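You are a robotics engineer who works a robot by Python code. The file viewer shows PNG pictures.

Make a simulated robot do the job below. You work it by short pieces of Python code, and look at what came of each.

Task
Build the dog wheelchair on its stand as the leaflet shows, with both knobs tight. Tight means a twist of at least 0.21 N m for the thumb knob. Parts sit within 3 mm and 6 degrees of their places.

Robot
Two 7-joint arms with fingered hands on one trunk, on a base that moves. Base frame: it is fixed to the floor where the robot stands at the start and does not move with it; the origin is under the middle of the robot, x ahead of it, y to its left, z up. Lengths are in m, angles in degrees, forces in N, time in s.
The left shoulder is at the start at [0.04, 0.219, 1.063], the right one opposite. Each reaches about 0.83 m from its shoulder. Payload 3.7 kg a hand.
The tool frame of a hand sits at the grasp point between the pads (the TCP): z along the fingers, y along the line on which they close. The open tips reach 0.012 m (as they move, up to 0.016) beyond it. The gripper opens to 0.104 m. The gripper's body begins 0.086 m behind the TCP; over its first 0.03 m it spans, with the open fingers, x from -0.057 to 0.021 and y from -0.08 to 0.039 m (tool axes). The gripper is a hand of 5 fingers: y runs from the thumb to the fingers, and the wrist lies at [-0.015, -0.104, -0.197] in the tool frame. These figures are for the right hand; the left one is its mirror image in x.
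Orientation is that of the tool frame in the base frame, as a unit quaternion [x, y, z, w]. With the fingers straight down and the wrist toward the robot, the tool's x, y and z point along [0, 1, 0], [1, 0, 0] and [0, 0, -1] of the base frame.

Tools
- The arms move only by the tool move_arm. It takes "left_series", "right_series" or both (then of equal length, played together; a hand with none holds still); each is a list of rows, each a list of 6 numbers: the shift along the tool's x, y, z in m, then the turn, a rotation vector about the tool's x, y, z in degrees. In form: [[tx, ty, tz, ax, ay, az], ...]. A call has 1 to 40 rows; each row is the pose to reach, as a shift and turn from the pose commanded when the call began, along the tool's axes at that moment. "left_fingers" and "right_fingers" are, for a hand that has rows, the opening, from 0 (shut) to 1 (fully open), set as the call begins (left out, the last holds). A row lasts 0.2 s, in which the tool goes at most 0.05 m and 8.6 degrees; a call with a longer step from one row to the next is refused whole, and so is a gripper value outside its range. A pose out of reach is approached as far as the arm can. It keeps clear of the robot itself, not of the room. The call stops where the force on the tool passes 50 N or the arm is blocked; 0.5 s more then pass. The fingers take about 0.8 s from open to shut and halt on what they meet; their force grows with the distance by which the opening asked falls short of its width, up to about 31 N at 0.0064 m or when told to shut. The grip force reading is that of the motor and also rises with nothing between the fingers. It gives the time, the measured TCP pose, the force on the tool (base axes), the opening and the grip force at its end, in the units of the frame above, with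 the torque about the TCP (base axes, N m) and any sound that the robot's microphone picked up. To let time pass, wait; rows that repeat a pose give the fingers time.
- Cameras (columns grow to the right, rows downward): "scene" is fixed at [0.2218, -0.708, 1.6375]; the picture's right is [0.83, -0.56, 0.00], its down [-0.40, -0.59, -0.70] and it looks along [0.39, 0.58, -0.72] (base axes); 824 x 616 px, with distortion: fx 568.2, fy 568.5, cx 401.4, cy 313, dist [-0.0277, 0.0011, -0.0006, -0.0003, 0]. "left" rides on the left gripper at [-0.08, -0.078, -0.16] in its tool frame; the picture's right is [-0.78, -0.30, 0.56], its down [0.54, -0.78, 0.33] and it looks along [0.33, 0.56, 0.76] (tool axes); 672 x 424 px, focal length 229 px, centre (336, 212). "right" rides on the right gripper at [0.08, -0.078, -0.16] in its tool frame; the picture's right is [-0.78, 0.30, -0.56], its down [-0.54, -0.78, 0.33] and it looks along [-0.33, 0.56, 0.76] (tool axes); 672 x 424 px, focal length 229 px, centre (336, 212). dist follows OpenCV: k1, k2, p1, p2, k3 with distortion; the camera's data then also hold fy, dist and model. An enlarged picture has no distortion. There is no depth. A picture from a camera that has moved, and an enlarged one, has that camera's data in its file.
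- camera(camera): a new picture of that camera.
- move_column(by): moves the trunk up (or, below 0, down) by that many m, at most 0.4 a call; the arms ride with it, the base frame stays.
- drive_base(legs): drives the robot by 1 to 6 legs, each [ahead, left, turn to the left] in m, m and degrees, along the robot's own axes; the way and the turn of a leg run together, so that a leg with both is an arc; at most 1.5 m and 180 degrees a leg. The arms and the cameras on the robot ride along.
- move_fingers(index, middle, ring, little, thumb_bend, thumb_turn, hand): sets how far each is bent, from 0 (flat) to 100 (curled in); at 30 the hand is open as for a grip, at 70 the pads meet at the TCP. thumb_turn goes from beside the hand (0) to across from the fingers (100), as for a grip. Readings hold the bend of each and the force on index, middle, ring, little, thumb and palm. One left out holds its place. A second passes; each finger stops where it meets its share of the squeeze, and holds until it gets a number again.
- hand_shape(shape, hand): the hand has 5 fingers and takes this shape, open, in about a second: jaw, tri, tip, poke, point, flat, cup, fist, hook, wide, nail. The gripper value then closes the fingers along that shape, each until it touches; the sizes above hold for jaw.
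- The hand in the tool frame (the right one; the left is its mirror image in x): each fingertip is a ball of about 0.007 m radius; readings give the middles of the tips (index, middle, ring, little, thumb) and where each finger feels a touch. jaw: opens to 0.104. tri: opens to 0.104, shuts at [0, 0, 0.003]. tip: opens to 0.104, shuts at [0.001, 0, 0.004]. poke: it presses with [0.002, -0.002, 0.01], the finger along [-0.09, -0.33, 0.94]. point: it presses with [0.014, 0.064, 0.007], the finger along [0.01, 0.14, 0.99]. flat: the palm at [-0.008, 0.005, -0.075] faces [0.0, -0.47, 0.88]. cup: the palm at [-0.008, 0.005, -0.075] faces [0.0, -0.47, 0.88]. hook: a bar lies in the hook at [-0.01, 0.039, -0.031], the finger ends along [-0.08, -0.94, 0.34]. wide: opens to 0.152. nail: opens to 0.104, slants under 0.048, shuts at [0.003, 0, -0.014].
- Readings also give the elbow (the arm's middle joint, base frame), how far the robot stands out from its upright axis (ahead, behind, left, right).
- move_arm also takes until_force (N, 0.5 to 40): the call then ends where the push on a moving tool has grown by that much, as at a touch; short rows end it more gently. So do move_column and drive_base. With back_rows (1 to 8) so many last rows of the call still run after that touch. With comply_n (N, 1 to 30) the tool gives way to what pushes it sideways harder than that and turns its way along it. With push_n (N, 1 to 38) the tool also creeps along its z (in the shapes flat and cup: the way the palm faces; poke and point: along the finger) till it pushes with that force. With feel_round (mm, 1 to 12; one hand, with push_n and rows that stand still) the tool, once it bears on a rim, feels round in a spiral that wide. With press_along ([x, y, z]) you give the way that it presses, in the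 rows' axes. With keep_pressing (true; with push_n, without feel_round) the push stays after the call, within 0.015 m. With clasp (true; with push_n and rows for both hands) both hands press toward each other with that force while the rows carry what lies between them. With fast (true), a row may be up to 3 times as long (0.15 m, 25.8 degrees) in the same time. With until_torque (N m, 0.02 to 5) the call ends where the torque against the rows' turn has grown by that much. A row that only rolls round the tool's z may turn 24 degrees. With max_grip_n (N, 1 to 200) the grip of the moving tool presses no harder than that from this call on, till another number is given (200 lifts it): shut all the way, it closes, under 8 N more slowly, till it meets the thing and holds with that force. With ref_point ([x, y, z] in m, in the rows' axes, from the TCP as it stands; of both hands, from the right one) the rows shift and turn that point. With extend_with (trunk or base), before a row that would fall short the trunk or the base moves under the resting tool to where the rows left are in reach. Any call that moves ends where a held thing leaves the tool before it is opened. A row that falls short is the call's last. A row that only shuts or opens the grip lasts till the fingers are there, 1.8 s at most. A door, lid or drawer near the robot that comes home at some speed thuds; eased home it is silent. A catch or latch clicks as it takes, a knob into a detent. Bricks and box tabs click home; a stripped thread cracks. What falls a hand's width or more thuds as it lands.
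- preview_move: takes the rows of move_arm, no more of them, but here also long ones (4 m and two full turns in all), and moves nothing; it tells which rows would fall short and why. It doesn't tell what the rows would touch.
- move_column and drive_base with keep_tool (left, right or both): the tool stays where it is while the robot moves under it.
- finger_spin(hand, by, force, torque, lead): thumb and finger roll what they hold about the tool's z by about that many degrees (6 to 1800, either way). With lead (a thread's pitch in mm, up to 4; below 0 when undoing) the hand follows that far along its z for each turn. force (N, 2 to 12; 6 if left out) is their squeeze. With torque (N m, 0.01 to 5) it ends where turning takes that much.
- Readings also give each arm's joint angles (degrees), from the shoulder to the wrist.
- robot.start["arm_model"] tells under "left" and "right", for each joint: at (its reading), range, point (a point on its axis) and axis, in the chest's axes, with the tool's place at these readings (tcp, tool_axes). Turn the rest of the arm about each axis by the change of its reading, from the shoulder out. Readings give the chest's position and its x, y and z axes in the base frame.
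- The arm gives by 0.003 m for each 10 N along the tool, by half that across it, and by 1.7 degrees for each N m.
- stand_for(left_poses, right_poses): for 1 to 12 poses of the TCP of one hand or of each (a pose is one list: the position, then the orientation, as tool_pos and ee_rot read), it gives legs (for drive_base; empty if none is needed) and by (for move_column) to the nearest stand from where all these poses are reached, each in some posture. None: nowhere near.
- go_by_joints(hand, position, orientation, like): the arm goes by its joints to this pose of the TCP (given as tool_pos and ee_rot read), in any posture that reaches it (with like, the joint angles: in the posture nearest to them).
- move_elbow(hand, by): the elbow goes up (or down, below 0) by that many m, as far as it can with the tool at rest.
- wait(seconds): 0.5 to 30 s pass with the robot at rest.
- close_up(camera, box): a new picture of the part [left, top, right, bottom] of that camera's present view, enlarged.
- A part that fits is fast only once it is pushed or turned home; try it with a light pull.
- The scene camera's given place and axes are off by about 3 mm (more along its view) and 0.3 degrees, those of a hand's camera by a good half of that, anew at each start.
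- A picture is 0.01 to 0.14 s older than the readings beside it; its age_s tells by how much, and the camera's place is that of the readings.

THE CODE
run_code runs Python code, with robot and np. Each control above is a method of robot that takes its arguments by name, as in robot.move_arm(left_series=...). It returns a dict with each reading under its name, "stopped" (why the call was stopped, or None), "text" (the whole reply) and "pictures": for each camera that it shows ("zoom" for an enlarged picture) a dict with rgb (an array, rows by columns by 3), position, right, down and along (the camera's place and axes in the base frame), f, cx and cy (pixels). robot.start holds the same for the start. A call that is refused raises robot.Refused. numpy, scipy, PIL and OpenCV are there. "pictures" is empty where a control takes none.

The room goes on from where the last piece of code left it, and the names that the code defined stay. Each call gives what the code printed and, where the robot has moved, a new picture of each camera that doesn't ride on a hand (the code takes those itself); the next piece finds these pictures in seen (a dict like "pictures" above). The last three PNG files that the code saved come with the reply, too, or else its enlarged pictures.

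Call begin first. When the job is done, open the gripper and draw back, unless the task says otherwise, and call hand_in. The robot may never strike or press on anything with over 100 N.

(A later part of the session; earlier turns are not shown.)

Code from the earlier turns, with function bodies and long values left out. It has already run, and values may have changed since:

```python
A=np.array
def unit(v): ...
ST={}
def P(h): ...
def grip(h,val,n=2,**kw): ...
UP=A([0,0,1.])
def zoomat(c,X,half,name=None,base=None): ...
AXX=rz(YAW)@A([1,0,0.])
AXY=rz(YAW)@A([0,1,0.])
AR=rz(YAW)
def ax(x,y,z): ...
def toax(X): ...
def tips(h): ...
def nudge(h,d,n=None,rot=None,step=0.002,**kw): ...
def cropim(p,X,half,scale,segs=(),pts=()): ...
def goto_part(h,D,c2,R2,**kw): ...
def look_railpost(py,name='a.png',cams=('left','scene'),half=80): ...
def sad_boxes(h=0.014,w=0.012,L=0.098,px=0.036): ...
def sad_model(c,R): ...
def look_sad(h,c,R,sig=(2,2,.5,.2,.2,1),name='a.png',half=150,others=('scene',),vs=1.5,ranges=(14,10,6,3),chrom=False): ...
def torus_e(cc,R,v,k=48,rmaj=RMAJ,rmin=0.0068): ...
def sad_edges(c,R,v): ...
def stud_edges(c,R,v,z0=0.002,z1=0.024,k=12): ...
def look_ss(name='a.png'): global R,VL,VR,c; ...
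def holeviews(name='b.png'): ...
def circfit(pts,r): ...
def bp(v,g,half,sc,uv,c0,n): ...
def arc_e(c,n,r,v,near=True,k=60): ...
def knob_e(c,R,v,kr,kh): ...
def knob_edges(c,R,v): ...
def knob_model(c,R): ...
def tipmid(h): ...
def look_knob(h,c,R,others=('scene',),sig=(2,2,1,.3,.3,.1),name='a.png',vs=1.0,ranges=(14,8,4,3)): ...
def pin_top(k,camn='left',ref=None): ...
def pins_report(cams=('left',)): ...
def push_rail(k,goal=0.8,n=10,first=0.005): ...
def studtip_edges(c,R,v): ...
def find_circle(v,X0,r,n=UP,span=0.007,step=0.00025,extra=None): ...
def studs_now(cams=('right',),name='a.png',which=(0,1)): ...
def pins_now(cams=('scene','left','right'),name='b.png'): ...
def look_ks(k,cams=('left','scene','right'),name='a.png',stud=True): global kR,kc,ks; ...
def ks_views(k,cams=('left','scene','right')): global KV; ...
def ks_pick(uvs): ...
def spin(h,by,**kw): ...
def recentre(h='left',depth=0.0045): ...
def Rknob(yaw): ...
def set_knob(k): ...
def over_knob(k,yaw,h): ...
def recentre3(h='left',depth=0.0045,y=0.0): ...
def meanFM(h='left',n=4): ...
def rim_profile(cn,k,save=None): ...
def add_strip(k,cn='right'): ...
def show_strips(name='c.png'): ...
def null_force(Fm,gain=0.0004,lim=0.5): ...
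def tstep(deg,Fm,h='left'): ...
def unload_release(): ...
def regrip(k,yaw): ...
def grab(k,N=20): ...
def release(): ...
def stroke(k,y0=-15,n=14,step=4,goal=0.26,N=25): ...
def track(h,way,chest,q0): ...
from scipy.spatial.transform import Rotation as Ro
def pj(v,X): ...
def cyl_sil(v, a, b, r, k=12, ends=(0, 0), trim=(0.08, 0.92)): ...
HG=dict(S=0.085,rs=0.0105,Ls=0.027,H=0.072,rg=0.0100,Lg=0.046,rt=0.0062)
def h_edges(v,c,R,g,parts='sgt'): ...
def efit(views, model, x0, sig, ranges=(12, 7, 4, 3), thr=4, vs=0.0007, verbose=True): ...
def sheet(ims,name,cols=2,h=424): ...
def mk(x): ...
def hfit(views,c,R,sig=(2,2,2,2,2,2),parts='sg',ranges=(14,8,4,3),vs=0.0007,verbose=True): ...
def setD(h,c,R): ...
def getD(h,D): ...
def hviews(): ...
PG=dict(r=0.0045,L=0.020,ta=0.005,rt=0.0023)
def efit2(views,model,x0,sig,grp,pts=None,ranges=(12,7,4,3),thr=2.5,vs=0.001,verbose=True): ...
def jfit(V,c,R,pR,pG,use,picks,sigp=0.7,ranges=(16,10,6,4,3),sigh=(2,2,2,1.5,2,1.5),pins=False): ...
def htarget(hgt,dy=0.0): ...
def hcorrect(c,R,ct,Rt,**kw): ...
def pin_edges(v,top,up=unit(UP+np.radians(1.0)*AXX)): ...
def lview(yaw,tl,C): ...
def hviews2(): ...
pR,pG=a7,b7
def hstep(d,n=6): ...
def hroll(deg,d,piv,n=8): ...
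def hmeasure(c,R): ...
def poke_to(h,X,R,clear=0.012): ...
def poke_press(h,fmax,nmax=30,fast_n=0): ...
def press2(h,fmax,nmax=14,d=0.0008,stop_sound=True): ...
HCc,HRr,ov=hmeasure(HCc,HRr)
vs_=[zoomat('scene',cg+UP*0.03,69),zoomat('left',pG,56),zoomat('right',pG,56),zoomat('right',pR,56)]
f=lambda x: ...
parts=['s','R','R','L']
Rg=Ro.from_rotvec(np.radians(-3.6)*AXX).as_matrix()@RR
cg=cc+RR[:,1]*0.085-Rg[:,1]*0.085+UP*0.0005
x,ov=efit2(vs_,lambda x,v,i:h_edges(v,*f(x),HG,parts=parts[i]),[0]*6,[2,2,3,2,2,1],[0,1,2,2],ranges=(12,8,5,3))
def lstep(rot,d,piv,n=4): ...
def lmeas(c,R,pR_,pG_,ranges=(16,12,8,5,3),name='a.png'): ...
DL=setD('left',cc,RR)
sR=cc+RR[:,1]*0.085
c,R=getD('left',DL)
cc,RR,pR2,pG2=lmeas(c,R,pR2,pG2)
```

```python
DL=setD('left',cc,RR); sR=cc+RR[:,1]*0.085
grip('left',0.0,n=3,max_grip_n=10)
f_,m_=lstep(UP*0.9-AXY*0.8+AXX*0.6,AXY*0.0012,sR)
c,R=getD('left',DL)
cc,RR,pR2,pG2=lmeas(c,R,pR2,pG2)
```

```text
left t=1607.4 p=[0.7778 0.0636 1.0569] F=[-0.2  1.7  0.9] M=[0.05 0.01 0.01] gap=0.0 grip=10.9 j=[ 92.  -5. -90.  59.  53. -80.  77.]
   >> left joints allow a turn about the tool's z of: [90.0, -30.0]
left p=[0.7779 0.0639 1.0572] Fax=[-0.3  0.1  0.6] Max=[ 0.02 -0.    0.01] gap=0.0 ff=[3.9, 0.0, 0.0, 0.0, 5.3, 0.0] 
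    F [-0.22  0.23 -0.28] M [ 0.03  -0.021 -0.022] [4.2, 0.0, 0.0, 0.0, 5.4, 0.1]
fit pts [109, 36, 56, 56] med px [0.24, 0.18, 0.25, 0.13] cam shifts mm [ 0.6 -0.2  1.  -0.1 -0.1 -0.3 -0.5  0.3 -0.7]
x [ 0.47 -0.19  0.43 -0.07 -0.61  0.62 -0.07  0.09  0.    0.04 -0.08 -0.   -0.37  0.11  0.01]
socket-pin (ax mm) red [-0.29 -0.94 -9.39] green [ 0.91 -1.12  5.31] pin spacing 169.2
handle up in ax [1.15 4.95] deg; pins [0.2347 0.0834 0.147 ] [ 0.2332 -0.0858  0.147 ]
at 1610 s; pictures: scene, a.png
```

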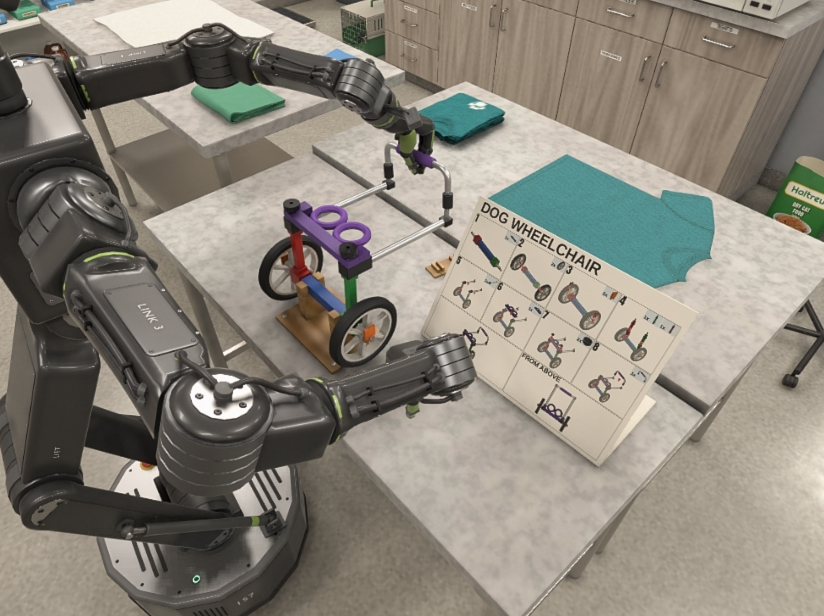

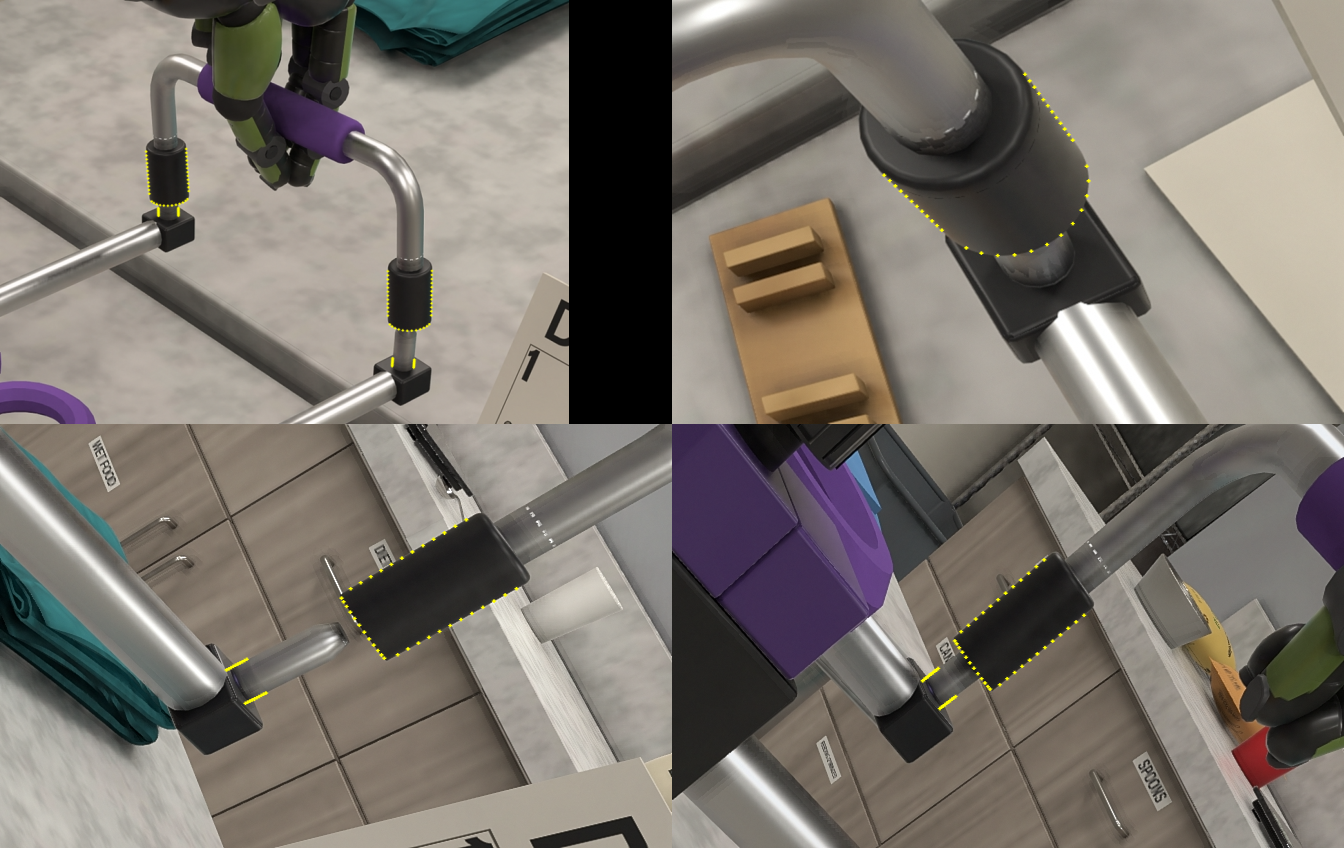

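```python
DL=setD('left',cc,RR); sR=cc+RR[:,1]*0.085
f_,m_=lstep(-UP*0.25+AXX*1.0+AXY*0.4,AXY*0.0005,sR)
f_,m_=lstep(AXX*1.0,AXY*0.0003,sR)
c,R=getD('left',DL)
cc,RR,pR2,pG2=lmeas(c,R,pR2,pG2)
```

```text
left p=[0.7776 0.0628 1.0557] Fax=[-0.2  0.6  1.5] Max=[ 0.02  0.02 -0.01] gap=0.0 ff=[4.1, 0.0, 0.0, 0.0, 5.1, 0.0] 
    F [ 0.13  0.44 -0.2 ] M [ 0.011 -0.016  0.002] [4.1, 0.1, 0.0, 0.0, 5.0, 0.0]
left p=[0.777  0.0627 1.0547] Fax=[-0.7  0.4 -0.3] Max=[ 0.05 -0.02  0.02] gap=0.0 ff=[4.2, 0.0, 0.1, 0.0, 4.8, 0.0] 
    F [-0.2   0.02 -0.1 ] M [ 0.008 -0.014 -0.005] [3.9, 0.0, 0.0, 0.1, 4.4, 0.0]
fit pts [111, 36, 56, 55] med px [0.25, 0.21, 0.23, 0.09] cam shifts mm [ 0.4 -0.4  1.   0.1 -0.  -0.2 -0.3  0.2 -0.7]
x [ 0.28 -1.36  0.74 -1.51  0.43 -1.22  0.09 -0.01 -0.   -0.05  0.03  0.    0.52  0.21 -0.01]
socket-pin (ax mm) red [ -0.52  -1.09 -11.23] green [-2.64 -1.49  0.96] pin spacing 169.1
handle up in ax [2.46 4.05] deg; pins [0.2353 0.0836 0.147 ] [ 0.2336 -0.0856  0.147 ]
at 1613 s; pictures: scene, a.png
```

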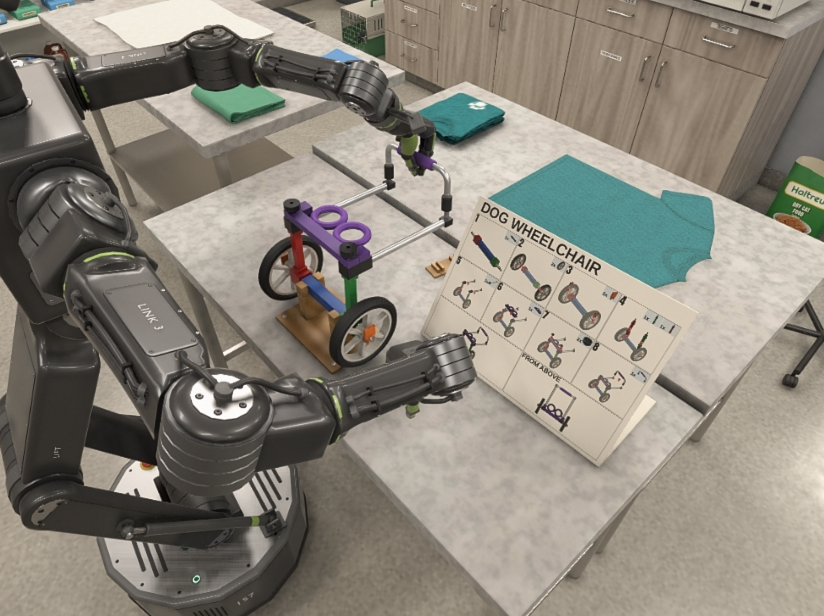

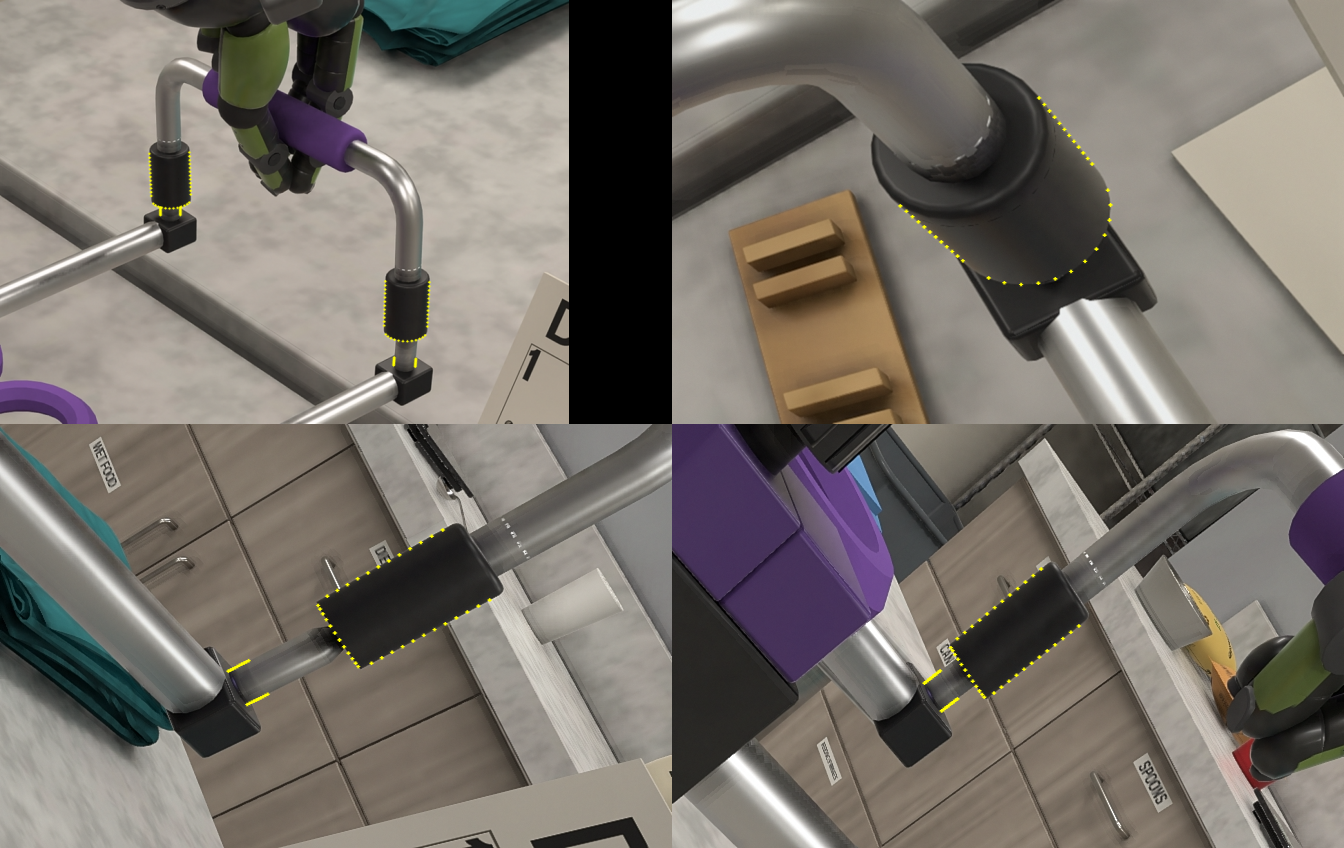

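```python
DL=setD('left',cc,RR); sR=cc+RR[:,1]*0.085
f_,m_=lstep(UP*0.7,AXY*0.0007+AXX*0.0004,sR)
c,R=getD('left',DL)
cc,RR,pR2,pG2=lmeas(c,R,pR2,pG2)
```

```text
left p=[0.7791 0.064  1.0543] Fax=[-0.5  0.1 -1.3] Max=[-0.02  0.01  0.  ] gap=0.0 ff=[3.8, 0.0, 0.0, 0.0, 4.0, 0.1] 
    F [ 0.02  0.15 -0.15] M [ 0.01  -0.001 -0.005] [3.7, 0.1, 0.0, 0.1, 3.9, 0.0]
fit pts [107, 34, 56, 55] med px [0.22, 0.2, 0.05, 0.14] cam shifts mm [ 0.1 -0.4  0.5  0.2 -0.   0.1 -0.3  0.3 -0.5]
x [-0.53 -0.83  1.02 -0.9   0.89 -0.56  0.22 -0.15 -0.   -0.18  0.15  0.    0.7   0.03 -0.01]
socket-pin (ax mm) red [ -0.51  -1.38 -12.48] green [-2.27 -1.91  2.37] pin spacing 168.8
handle up in ax [3.17 4.93] deg; pins [0.2362 0.0833 0.147 ] [ 0.2342 -0.0855  0.147 ]
at 1615 s; pictures: scene, a.png
```

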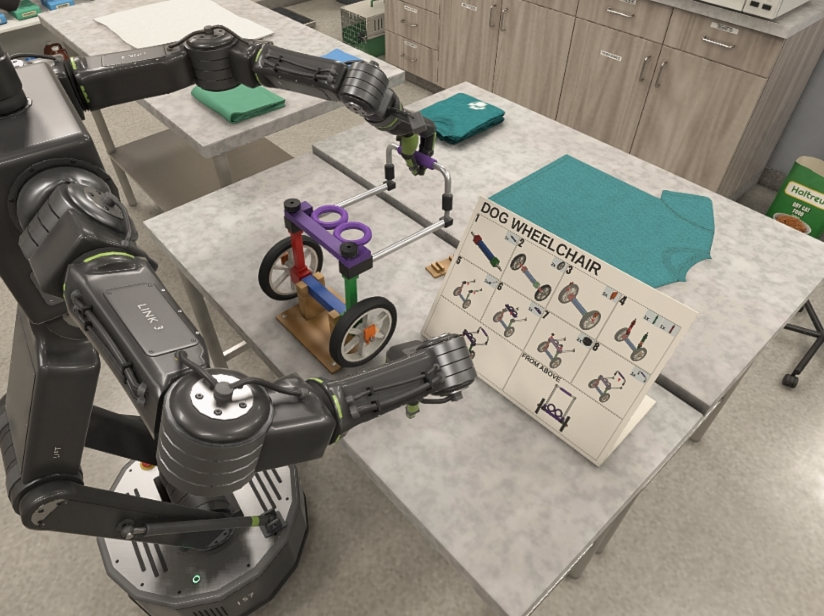

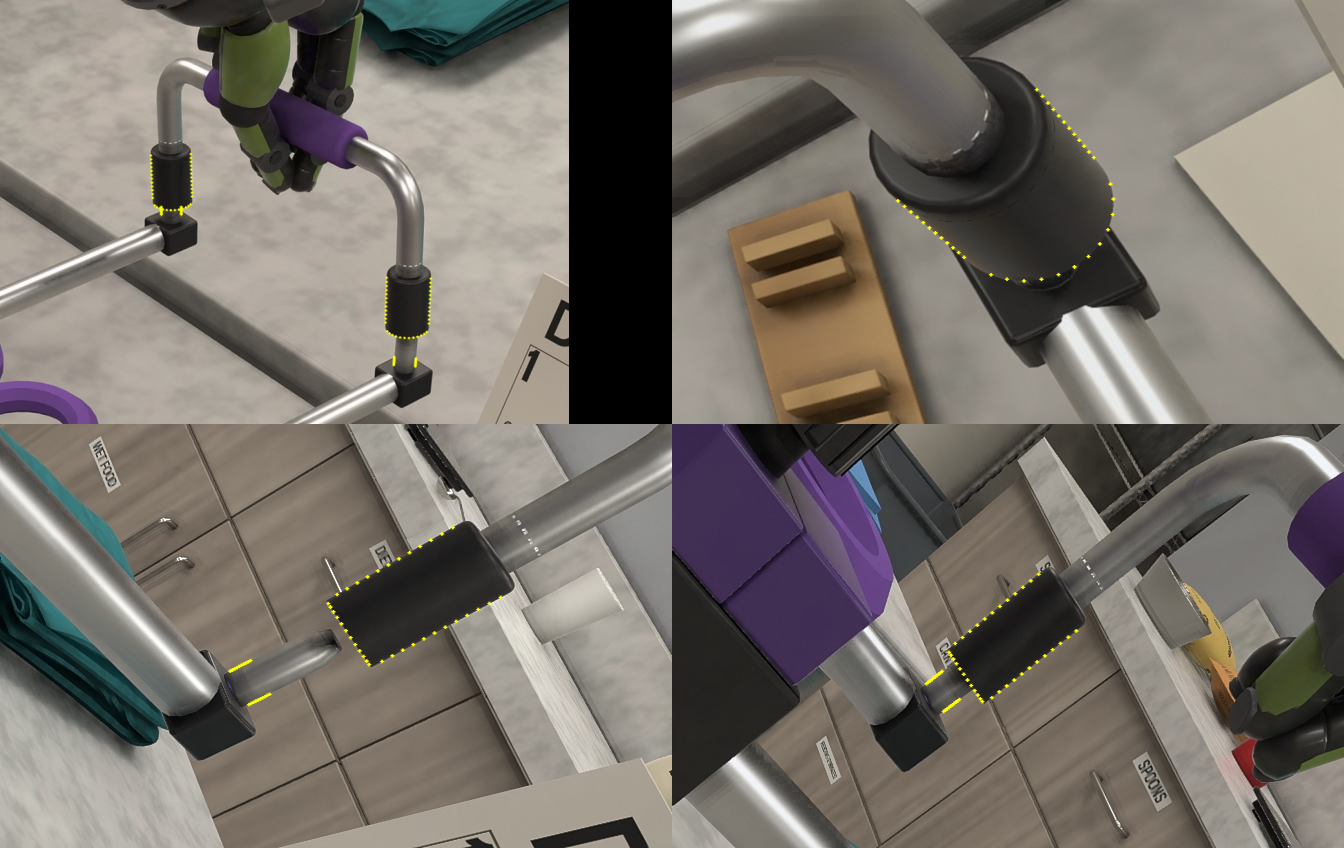

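```python
f_,m_=lstep(UP*0.5,AXX*0.0011,P('left'))
cc,RR,pR2,pG2=lmeas(cc+AXX*0.001,RR,pR2,pG2)
v=zoomat('right',pG2,56); vs2=zoomat('scene',pG2,69); vl=zoomat('left',pG2,56)
sheet([cropim(v,pG2,80,4),cropim(vs2,pG2,80,4)],'b.png',h=640)
```

```text
left p=[0.7806 0.0639 1.0538] Fax=[-0.3  0.4  0.8] Max=[ 0.02 -0.   -0.02] gap=0.0 ff=[3.8, 0.1, 0.1, 0.1, 3.8, 0.1] 
    F [-0.3   0.01  0.4 ] M [-0.005 -0.002 -0.008] [3.6, 0.1, 0.1, 0.1, 3.6, 0.0]
fit pts [107, 35, 56, 55] med px [0.23, 0.19, 0.23, 0.12] cam shifts mm [ 0.1 -0.6  0.4  0.3  0.2 -0.  -0.3  0.2 -0.4]
x [-0.51 -0.63  0.18 -0.53  0.79 -0.25  0.16 -0.13 -0.   -0.12  0.12  0.    0.77 -0.19 -0.01]
socket-pin (ax mm) red [ -0.73  -1.57 -12.96] green [-2.76 -2.25  3.23] pin spacing 168.5
handle up in ax [4.04 5.35] deg; pins [0.2371 0.0829 0.147 ] [ 0.2348 -0.0856  0.147 ]
at 1617 s; pictures: scene, a.png, b.png
```

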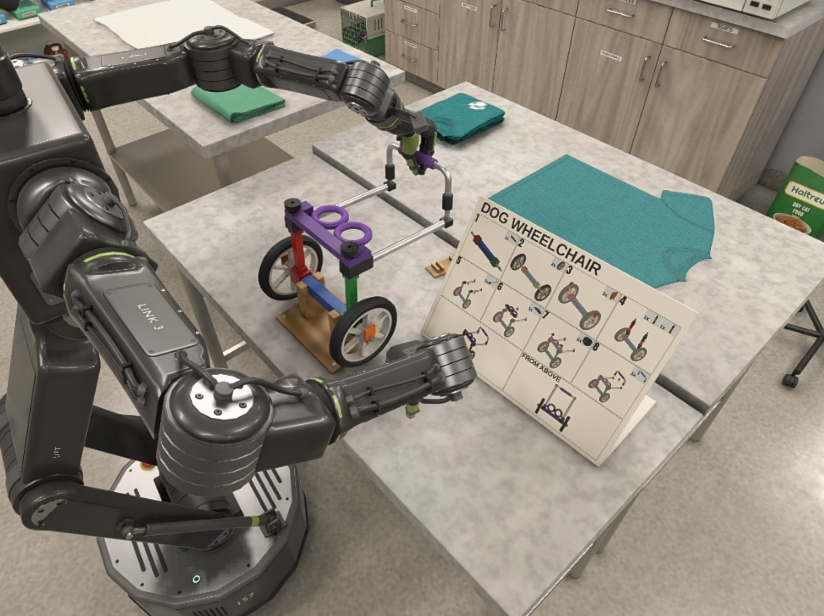

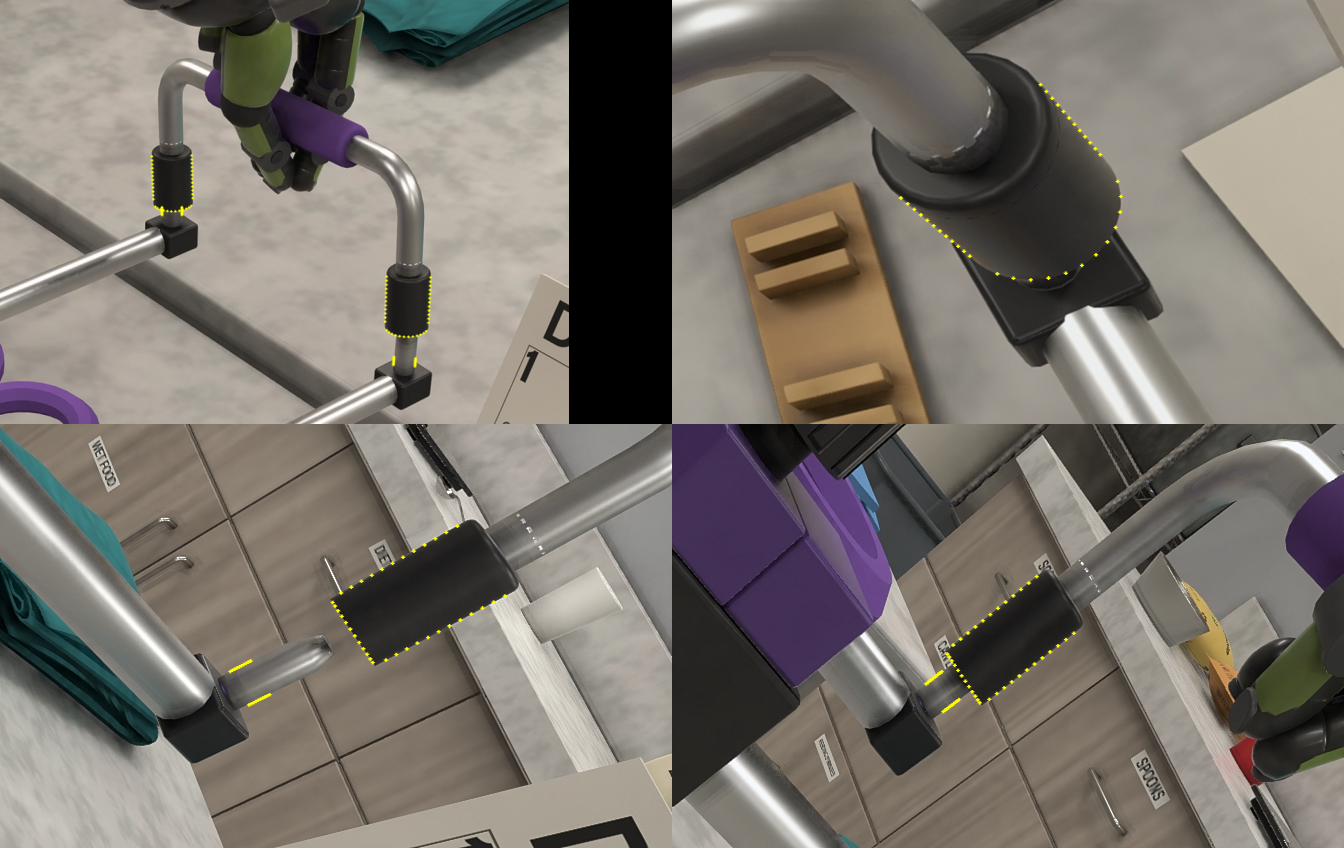

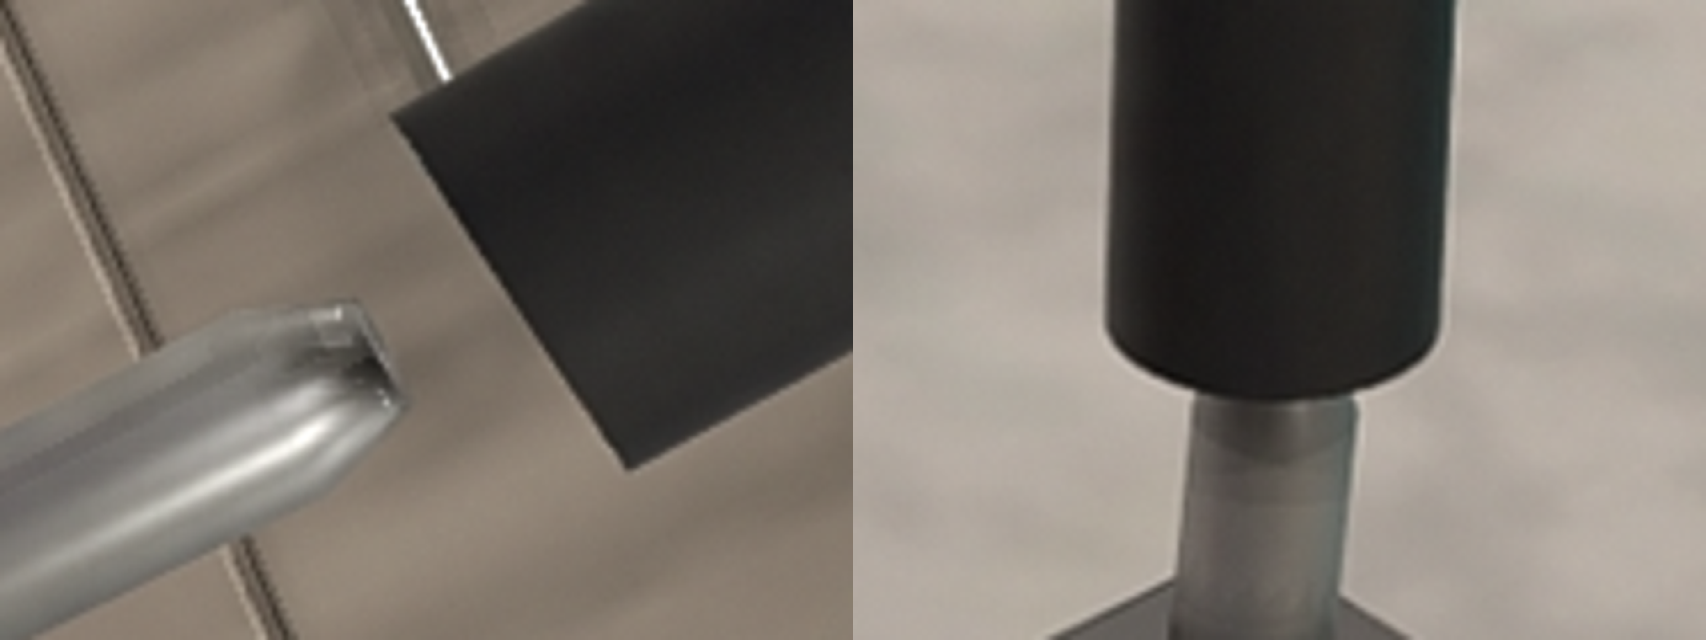

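```python
def blk_edges(v,top,Rb,hh):
    # outline and top-face edges of the end block, leaving out what the tube and socket cover
    C=np.array(v['position']); c=top-Rb[:,2]*hh[2]; Pn=[];O=[];T=[]
    vis=lambda i,s:(C-(c+s*hh[i]*Rb[:,i]))@(s*Rb[:,i])>0
    for k in range(3):
        i,j=[a for a in range(3) if a!=k]
        for si in (1,-1):
            for sj in (1,-1):
                if vis(i,si)!=vis(j,sj):
                    for t in np.linspace(-0.7,0.7,8):
                        X=c+si*hh[i]*Rb[:,i]+sj*hh[j]*Rb[:,j]+t*hh[k]*Rb[:,k]
                        Pn.append(X);O.append(si*Rb[:,i]+sj*Rb[:,j]);T.append(Rb[:,k])
    return np.array(Pn),np.array(O),np.array(T)
def occl(v,Pn,cyls):
    C=np.array(v['position']); keep=np.ones(len(Pn),bool)
    for a,b,r in cyls:
        A_=a+np.linspace(0,1,40)[:,None]*(b-a)
        for n,X in enumerate(Pn):
            d=unit(X-C); w=A_-C; dist=np.linalg.norm(w-(w@d)[:,None]*d,axis=1)
            if dist.min()<r: keep[n]=False
    return keep
BH=A([0.009,0.009,0.007])
def gfit(c,R,top,views,free=False,ranges=(14,10,6,4,3),side=-1):
    Rb=Ro.from_rotvec(np.radians(2.0)*AXY).as_matrix()@AR
    def f(x): return c+x[:3]*1e-3,Ro.from_rotvec(np.radians(x[3:6])).as_matrix()@R,top+x[6:9]*1e-3,BH+x[9:12]*1e-3
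    masks=[]
    for v in views:
        s=c+side*R[:,1]*0.085
        cy=[(s+R[:,2]*0.004,s+R[:,2]*0.06,0.0112),(top-Rb[:,2]*0.007-Rb[:,0]*0.014,top-Rb[:,2]*0.007-Rb[:,0]*0.1,0.0085),(top+Rb[:,2]*0.003,top+Rb[:,2]*0.02,0.006)]
        masks.append(occl(v,blk_edges(v,top,Rb,BH)[0],cy))
    def model(x,v,i):
        cc,RR,t,hh=f(x); e=blk_edges(v,t,Rb,hh)
        E=[h_edges(v,cc,RR,HG,parts=PARTS[i]),[z[masks[i]] for z in e] if len(e[0])==len(masks[i]) else [np.zeros((int(masks[i].sum()),3))+t+[1,0,0]]*3]
        if PINV[i]: E.append(cyl_sil(v,t+Rb[:,2]*0.003,t+Rb[:,2]*0.010,0.005,k=8,trim=(0,1)))
        return [np.concatenate(z) for z in zip(*E)]
    x,ov=efit2(views,model,[0]*12,[2,2,3,2,2,1.5,2,2,3]+[1.0 if free else 1e-3]*3,GRP,ranges=ranges)
    cc,RR,t,hh=f(x); tip=t+Rb[:,2]*0.0226; s=cc+side*RR[:,1]*0.085
    print('block top',np.round(toax(t),4),'half',np.round(hh*1e3,2),'socket-tip',np.round(AR.T@(s-tip)*1e3,2),'up',np.round(np.degrees(AR.T@RR[:,2])[:2],2),'other socket',np.round(toax(cc-side*RR[:,1]*0.085),4))
    return cc,RR,t,hh,ov
PARTS=['R','s','R','L']; PINV=[1,1,0,0]; GRP=[0,1,2,0]
top0=ax(0.2335,-0.0856,0.1435-0.0226)
vR=zoomat('right',pR2,56); vs2=zoomat('scene',(pR2+pG2)/2+UP*0.01,69)
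cc,RR,tG,hh,ov=gfit(cc,RR,top0,[v,vs2,vl,vR],free=True)
sheet(ov,'a.png')
```

```text
fit pts [79, 117, 61, 36] med px [0.25, 0.24, 0.16, 0.22] cam shifts mm [ 0.2  0.2  0.  -0.1  0.4 -0.4  0.1 -0.5  0.5]
block top [ 0.2346 -0.0854  0.1226] half [9.12 9.72 6.52] socket-tip [-3.4  -2.56  4.96] up [4.03 5.34] other socket [0.2363 0.0813 0.134 ]
at 1617 s; pictures: a.png
```

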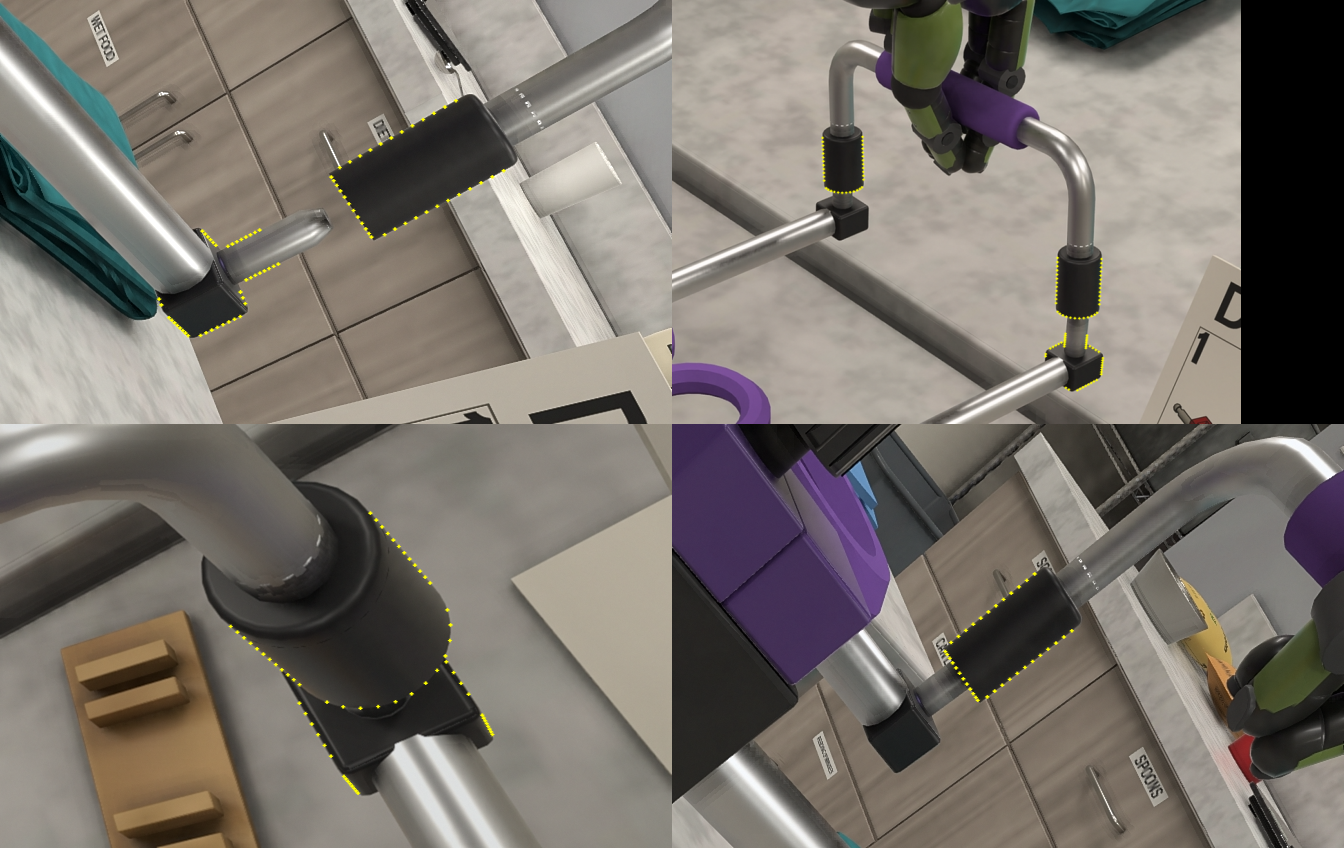

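```python
BH=hh.copy()
f_,m_=lstep(AXX*0.8,-UP*0.0025-AXX*0.0005+AXY*0.0008,P('left'))
def gmeas(c,R,top,name='a.png',ranges=(16,10,6,4,3)):
    tip=top+UP*0.0226
    vv=[zoomat('right',tip,56),zoomat('scene',tip+AXY*0.085+UP*0.01,69),zoomat('left',tip,56),zoomat('right',tip+AXY*0.169,56)]
    cc,RR,t,hh,ov=gfit(c,R,top,vv,ranges=ranges); sheet(ov,name); return cc,RR,t
Rg=Ro.from_rotvec(np.radians(1.4)*AXX).as_matrix()@RR; cg=cc+RR[:,1]*0.085-Rg[:,1]*0.085
cc,RR,tG=gmeas(cg,Rg,tG)
```

```text
left p=[0.7797 0.0648 1.0521] Fax=[ 0.  -0.5  0.6] Max=[0.   0.02 0.  ] gap=0.0 ff=[3.3, 0.0, 0.1, 0.0, 3.4, 0.0] 
    F [-0.17 -0.56 -0.18] M [-0.003 -0.002  0.002] [3.2, 0.0, 0.0, 0.1, 3.4, 0.0]
fit pts [78, 117, 59, 35] med px [0.27, 0.24, 0.21, 0.22] cam shifts mm [-0.1  0.3 -0.2 -0.5  0.6 -0.6  0.5 -0.8  0.9]
block top [ 0.2351 -0.0855  0.1228] half [9.12 9.72 6.52] socket-tip [-5.99 -2.16  2.48] up [4.31 5.33] other socket [0.2365 0.0814 0.1316]
at 1619 s; pictures: scene, a.png
```

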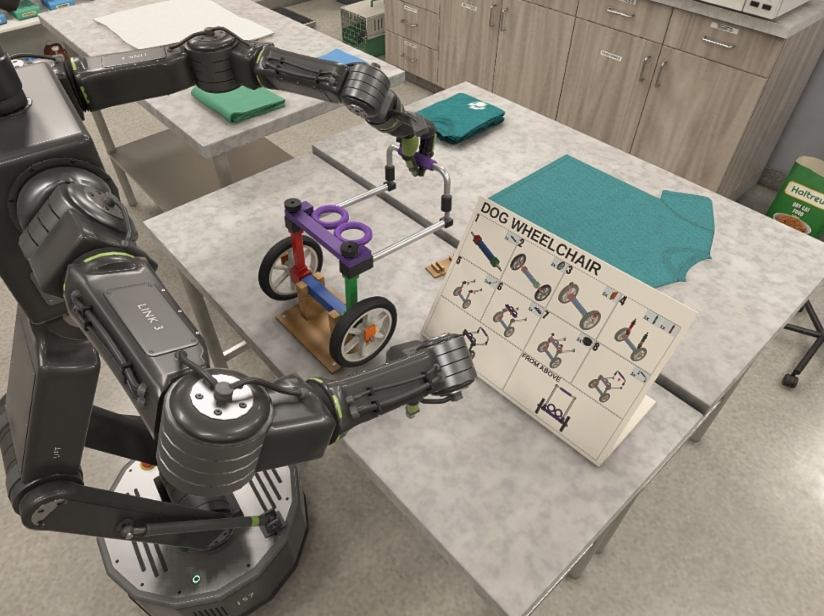

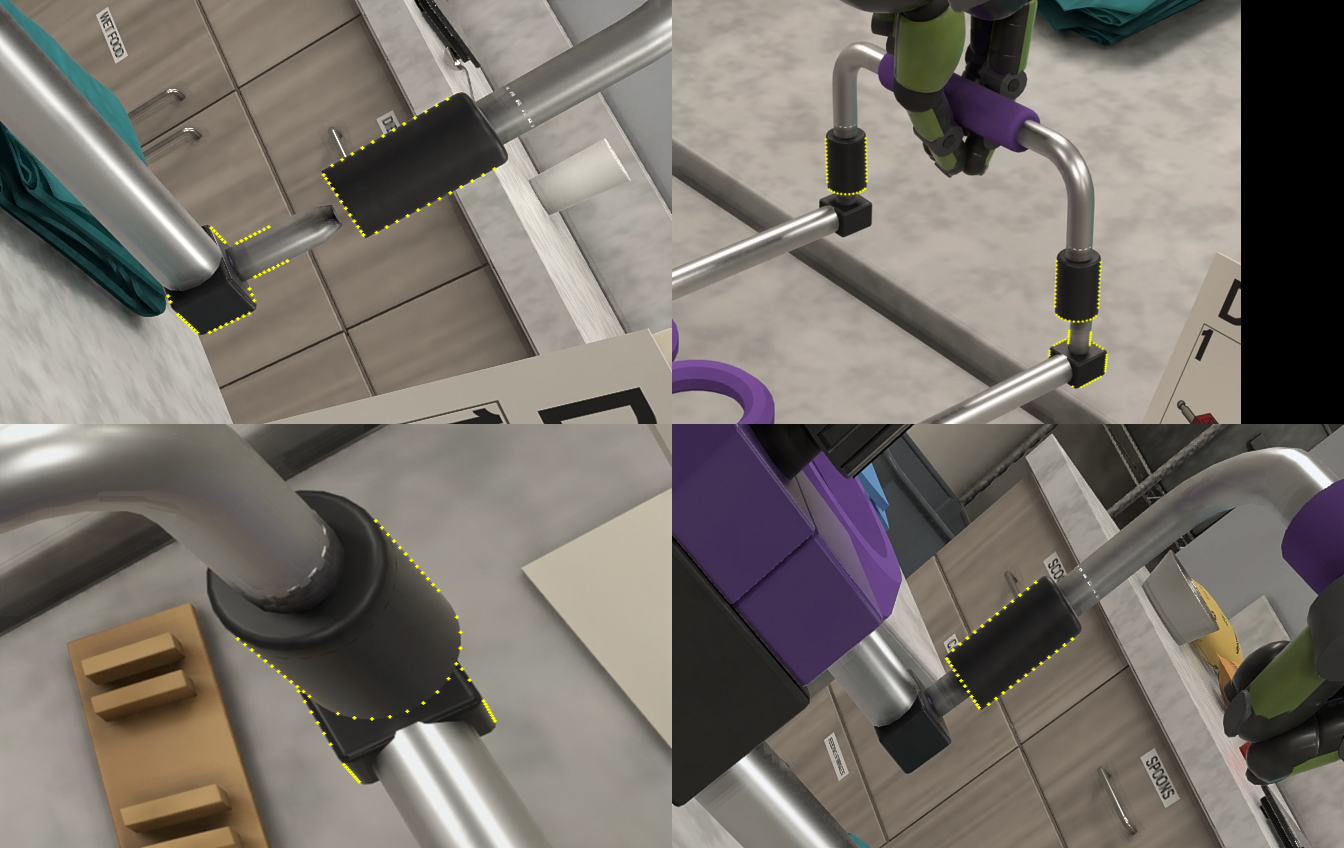

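```python
for i in range(3):
    tip=tG+UP*0.0226+AXX*0.0008; e=(tip-(cc-RR[:,1]*0.085))@AXX
    if abs(e)<0.0009: break
    dx=np.clip(e/2.2,-0.002,0.002)
    f_,m_=lstep(UP*np.degrees(dx/0.085)*0.7,AXX*dx+UP*0.0002,P('left'),n=3)
    Rg=Ro.from_rotvec(dx*1.5/0.17*UP).as_matrix()@RR; cg=cc+RR[:,1]*0.085-Rg[:,1]*0.085
    cc,RR,tG=gmeas(cg,Rg,tG)
```

```text
left p=[0.7808 0.0658 1.0512] Fax=[-0.3 -0.5  0.5] Max=[-0.01  0.01  0.01] gap=0.0 ff=[3.4, 0.0, 0.0, 0.1, 3.3, 0.0] 
    F [ 0.33 -0.04  0.  ] M [-0.001  0.017  0.003] [3.3, 0.0, 0.0, 0.1, 3.2, 0.0]
fit pts [79, 117, 59, 35] med px [0.26, 0.25, 0.03, 0.04] cam shifts mm [ 0.  -0.  -0.1 -0.3  0.5 -0.6  0.2 -0.4  0.7]
block top [ 0.2348 -0.0853  0.1227] half [9.12 9.72 6.52] socket-tip [-2.47 -2.2   2.51] up [4.59 5.38] other socket [0.2363 0.0817 0.1316]
left p=[0.7812 0.066  1.0517] Fax=[0.  0.3 0.3] Max=[-0.02 -0.01 -0.02] gap=0.0 ff=[3.3, 0.0, 0.0, 0.1, 3.2, 0.0] 
    F [0.06 0.23 0.63] M [ 0.001  0.007 -0.017] [3.4, 0.0, 0.0, 0.0, 3.3, 0.0]
fit pts [78, 116, 61, 35] med px [0.25, 0.25, 0.02, 0.05] cam shifts mm [ 0.1 -0.3 -0.  -0.1  0.3 -0.6 -0.1  0.1  0.7]
block top [ 0.2347 -0.0851  0.1226] half [9.12 9.72 6.52] socket-tip [-0.99 -2.01  3.44] up [4.26 5.7 ] other socket [0.2362 0.0821 0.1316]
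left p=[0.7834 0.0648 1.051 ] Fax=[ 0.   0.3 -0.2] Max=[0.02 0.01 0.02] gap=0.0 ff=[3.4, 0.0, 0.1, 0.0, 3.3, 0.1] 
    F [-0.08 -0.36  0.43] M [ 0.001 -0.017  0.003] [3.3, 0.0, 0.0, 0.1, 3.4, 0.0]
fit pts [78, 117, 62, 35] med px [0.26, 0.25, 0.21, 0.02] cam shifts mm [ 0.1 -0.1 -0.2 -0.2  0.3 -0.6  0.3 -0.3  0.8]
block top [ 0.235  -0.0851  0.1227] half [9.12 9.72 6.52] socket-tip [-0.15 -2.19  1.93] up [4.29 5.12] other socket [0.2364 0.082  0.132 ]
at 1624 s; pictures: scene, a.png
```

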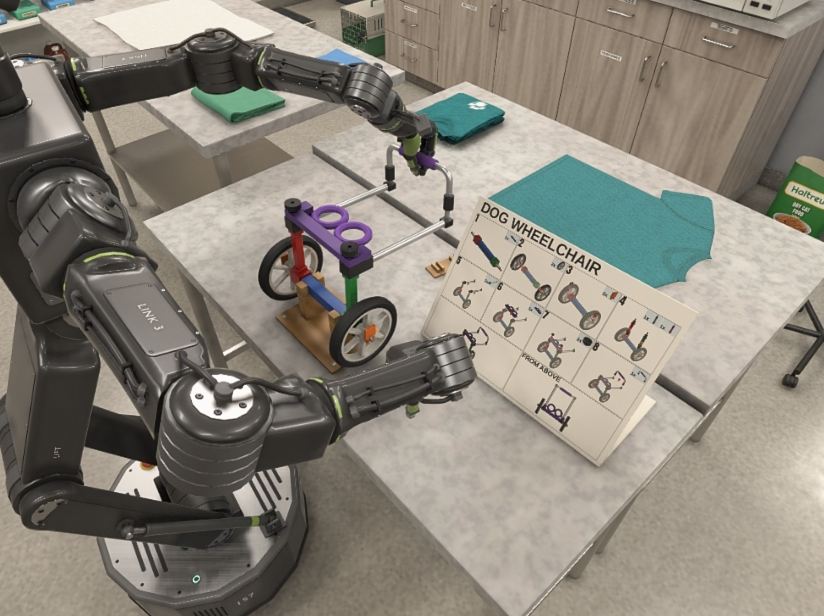

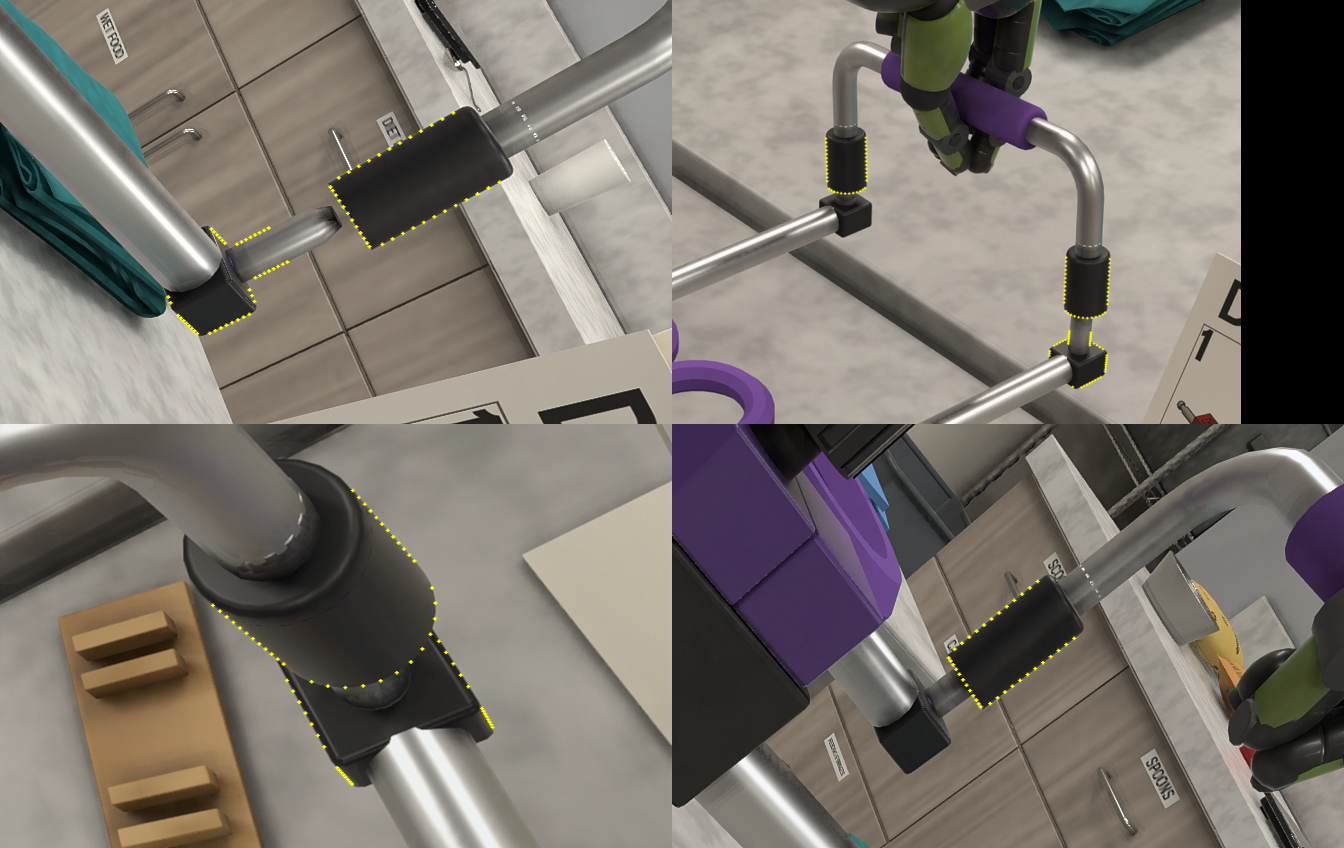

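```python
for i in range(3):
    e=(tG+UP*0.0226+AXX*0.0008-(cc-RR[:,1]*0.085))@AXX
    f_,m_=lstep(AXX*0.8,-UP*0.0018+AXX*np.clip(e/2.5,-0.0005,0.0005)+np.clip(f_*A([1,1,0])*0.0003,-0.0005,0.0005),P('left'),n=4)
    cc,RR,tG=gmeas(cc-UP*0.0015,RR,tG)
    if f_[2]>1.5: break
```

```text
left p=[0.7825 0.0642 1.0501] Fax=[ 0.6  0.  -0.6] Max=[0.01 0.02 0.03] gap=0.0 ff=[3.1, 0.1, 0.1, 0.0, 3.3, 0.0] 
    F [-0.4  -0.15  0.58] M [ 0.007 -0.003  0.018] [3.2, 0.1, 0.2, 0.0, 3.3, 0.0]
fit pts [78, 117, 62, 35] med px [0.26, 0.24, 0.23, 0.02] cam shifts mm [ 0.1 -0.2 -0.  -0.3  0.3 -0.7  0.1 -0.1  0.7]
block top [ 0.235  -0.085   0.1226] half [9.12 9.72 6.52] socket-tip [-0.53 -2.29  0.15] up [4.79 4.73] other socket [0.2364 0.0821 0.1311]
left p=[0.783  0.0641 1.047 ] Fax=[0.5 0.  0.6] Max=[0.01 0.02 0.06] gap=0.0 ff=[3.0, 0.0, 0.1, 0.0, 3.0, 0.0] 
    F [-0.27  0.28  0.25] M [0.007 0.014 0.032] [3.0, 0.0, 0.0, 0.0, 2.9, 0.1]
fit pts [78, 117, 57, 35] med px [0.24, 0.25, 0.23, 0.04] cam shifts mm [ 0.2 -0.  -0.2 -0.1  0.3 -0.5 -0.1 -0.4  0.7]
block top [ 0.2347 -0.0856  0.1227] half [9.12 9.72 6.52] socket-tip [-0.19 -1.83 -3.06] up [4.45 4.21] other socket [0.2362 0.0821 0.1296]
left p=[0.7826 0.0644 1.0459] Fax=[-0.2 -0.3 -0.6] Max=[ 0.01 -0.    0.02] gap=0.0 ff=[2.2, 0.0, 0.0, 0.1, 2.4, 0.1] 
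    F [ 0.1  -0.04 -0.08] M [-0.017 -0.016  0.015] [2.8, 0.0, 0.0, 0.0, 2.9, 0.0]
fit pts [78, 111, 55, 35] med px [0.25, 0.24, 0.26, 0.2] cam shifts mm [ 0.3  0.1 -0.1 -0.   0.3 -0.2 -0.3 -0.5  0.3]
block top [ 0.2346 -0.0857  0.1224] half [9.12 9.72 6.52] socket-tip [ 0.02 -1.85 -3.42] up [5.39 4.39] other socket [0.2357 0.0819 0.1285]
at 1630 s; pictures: scene, a.png
```

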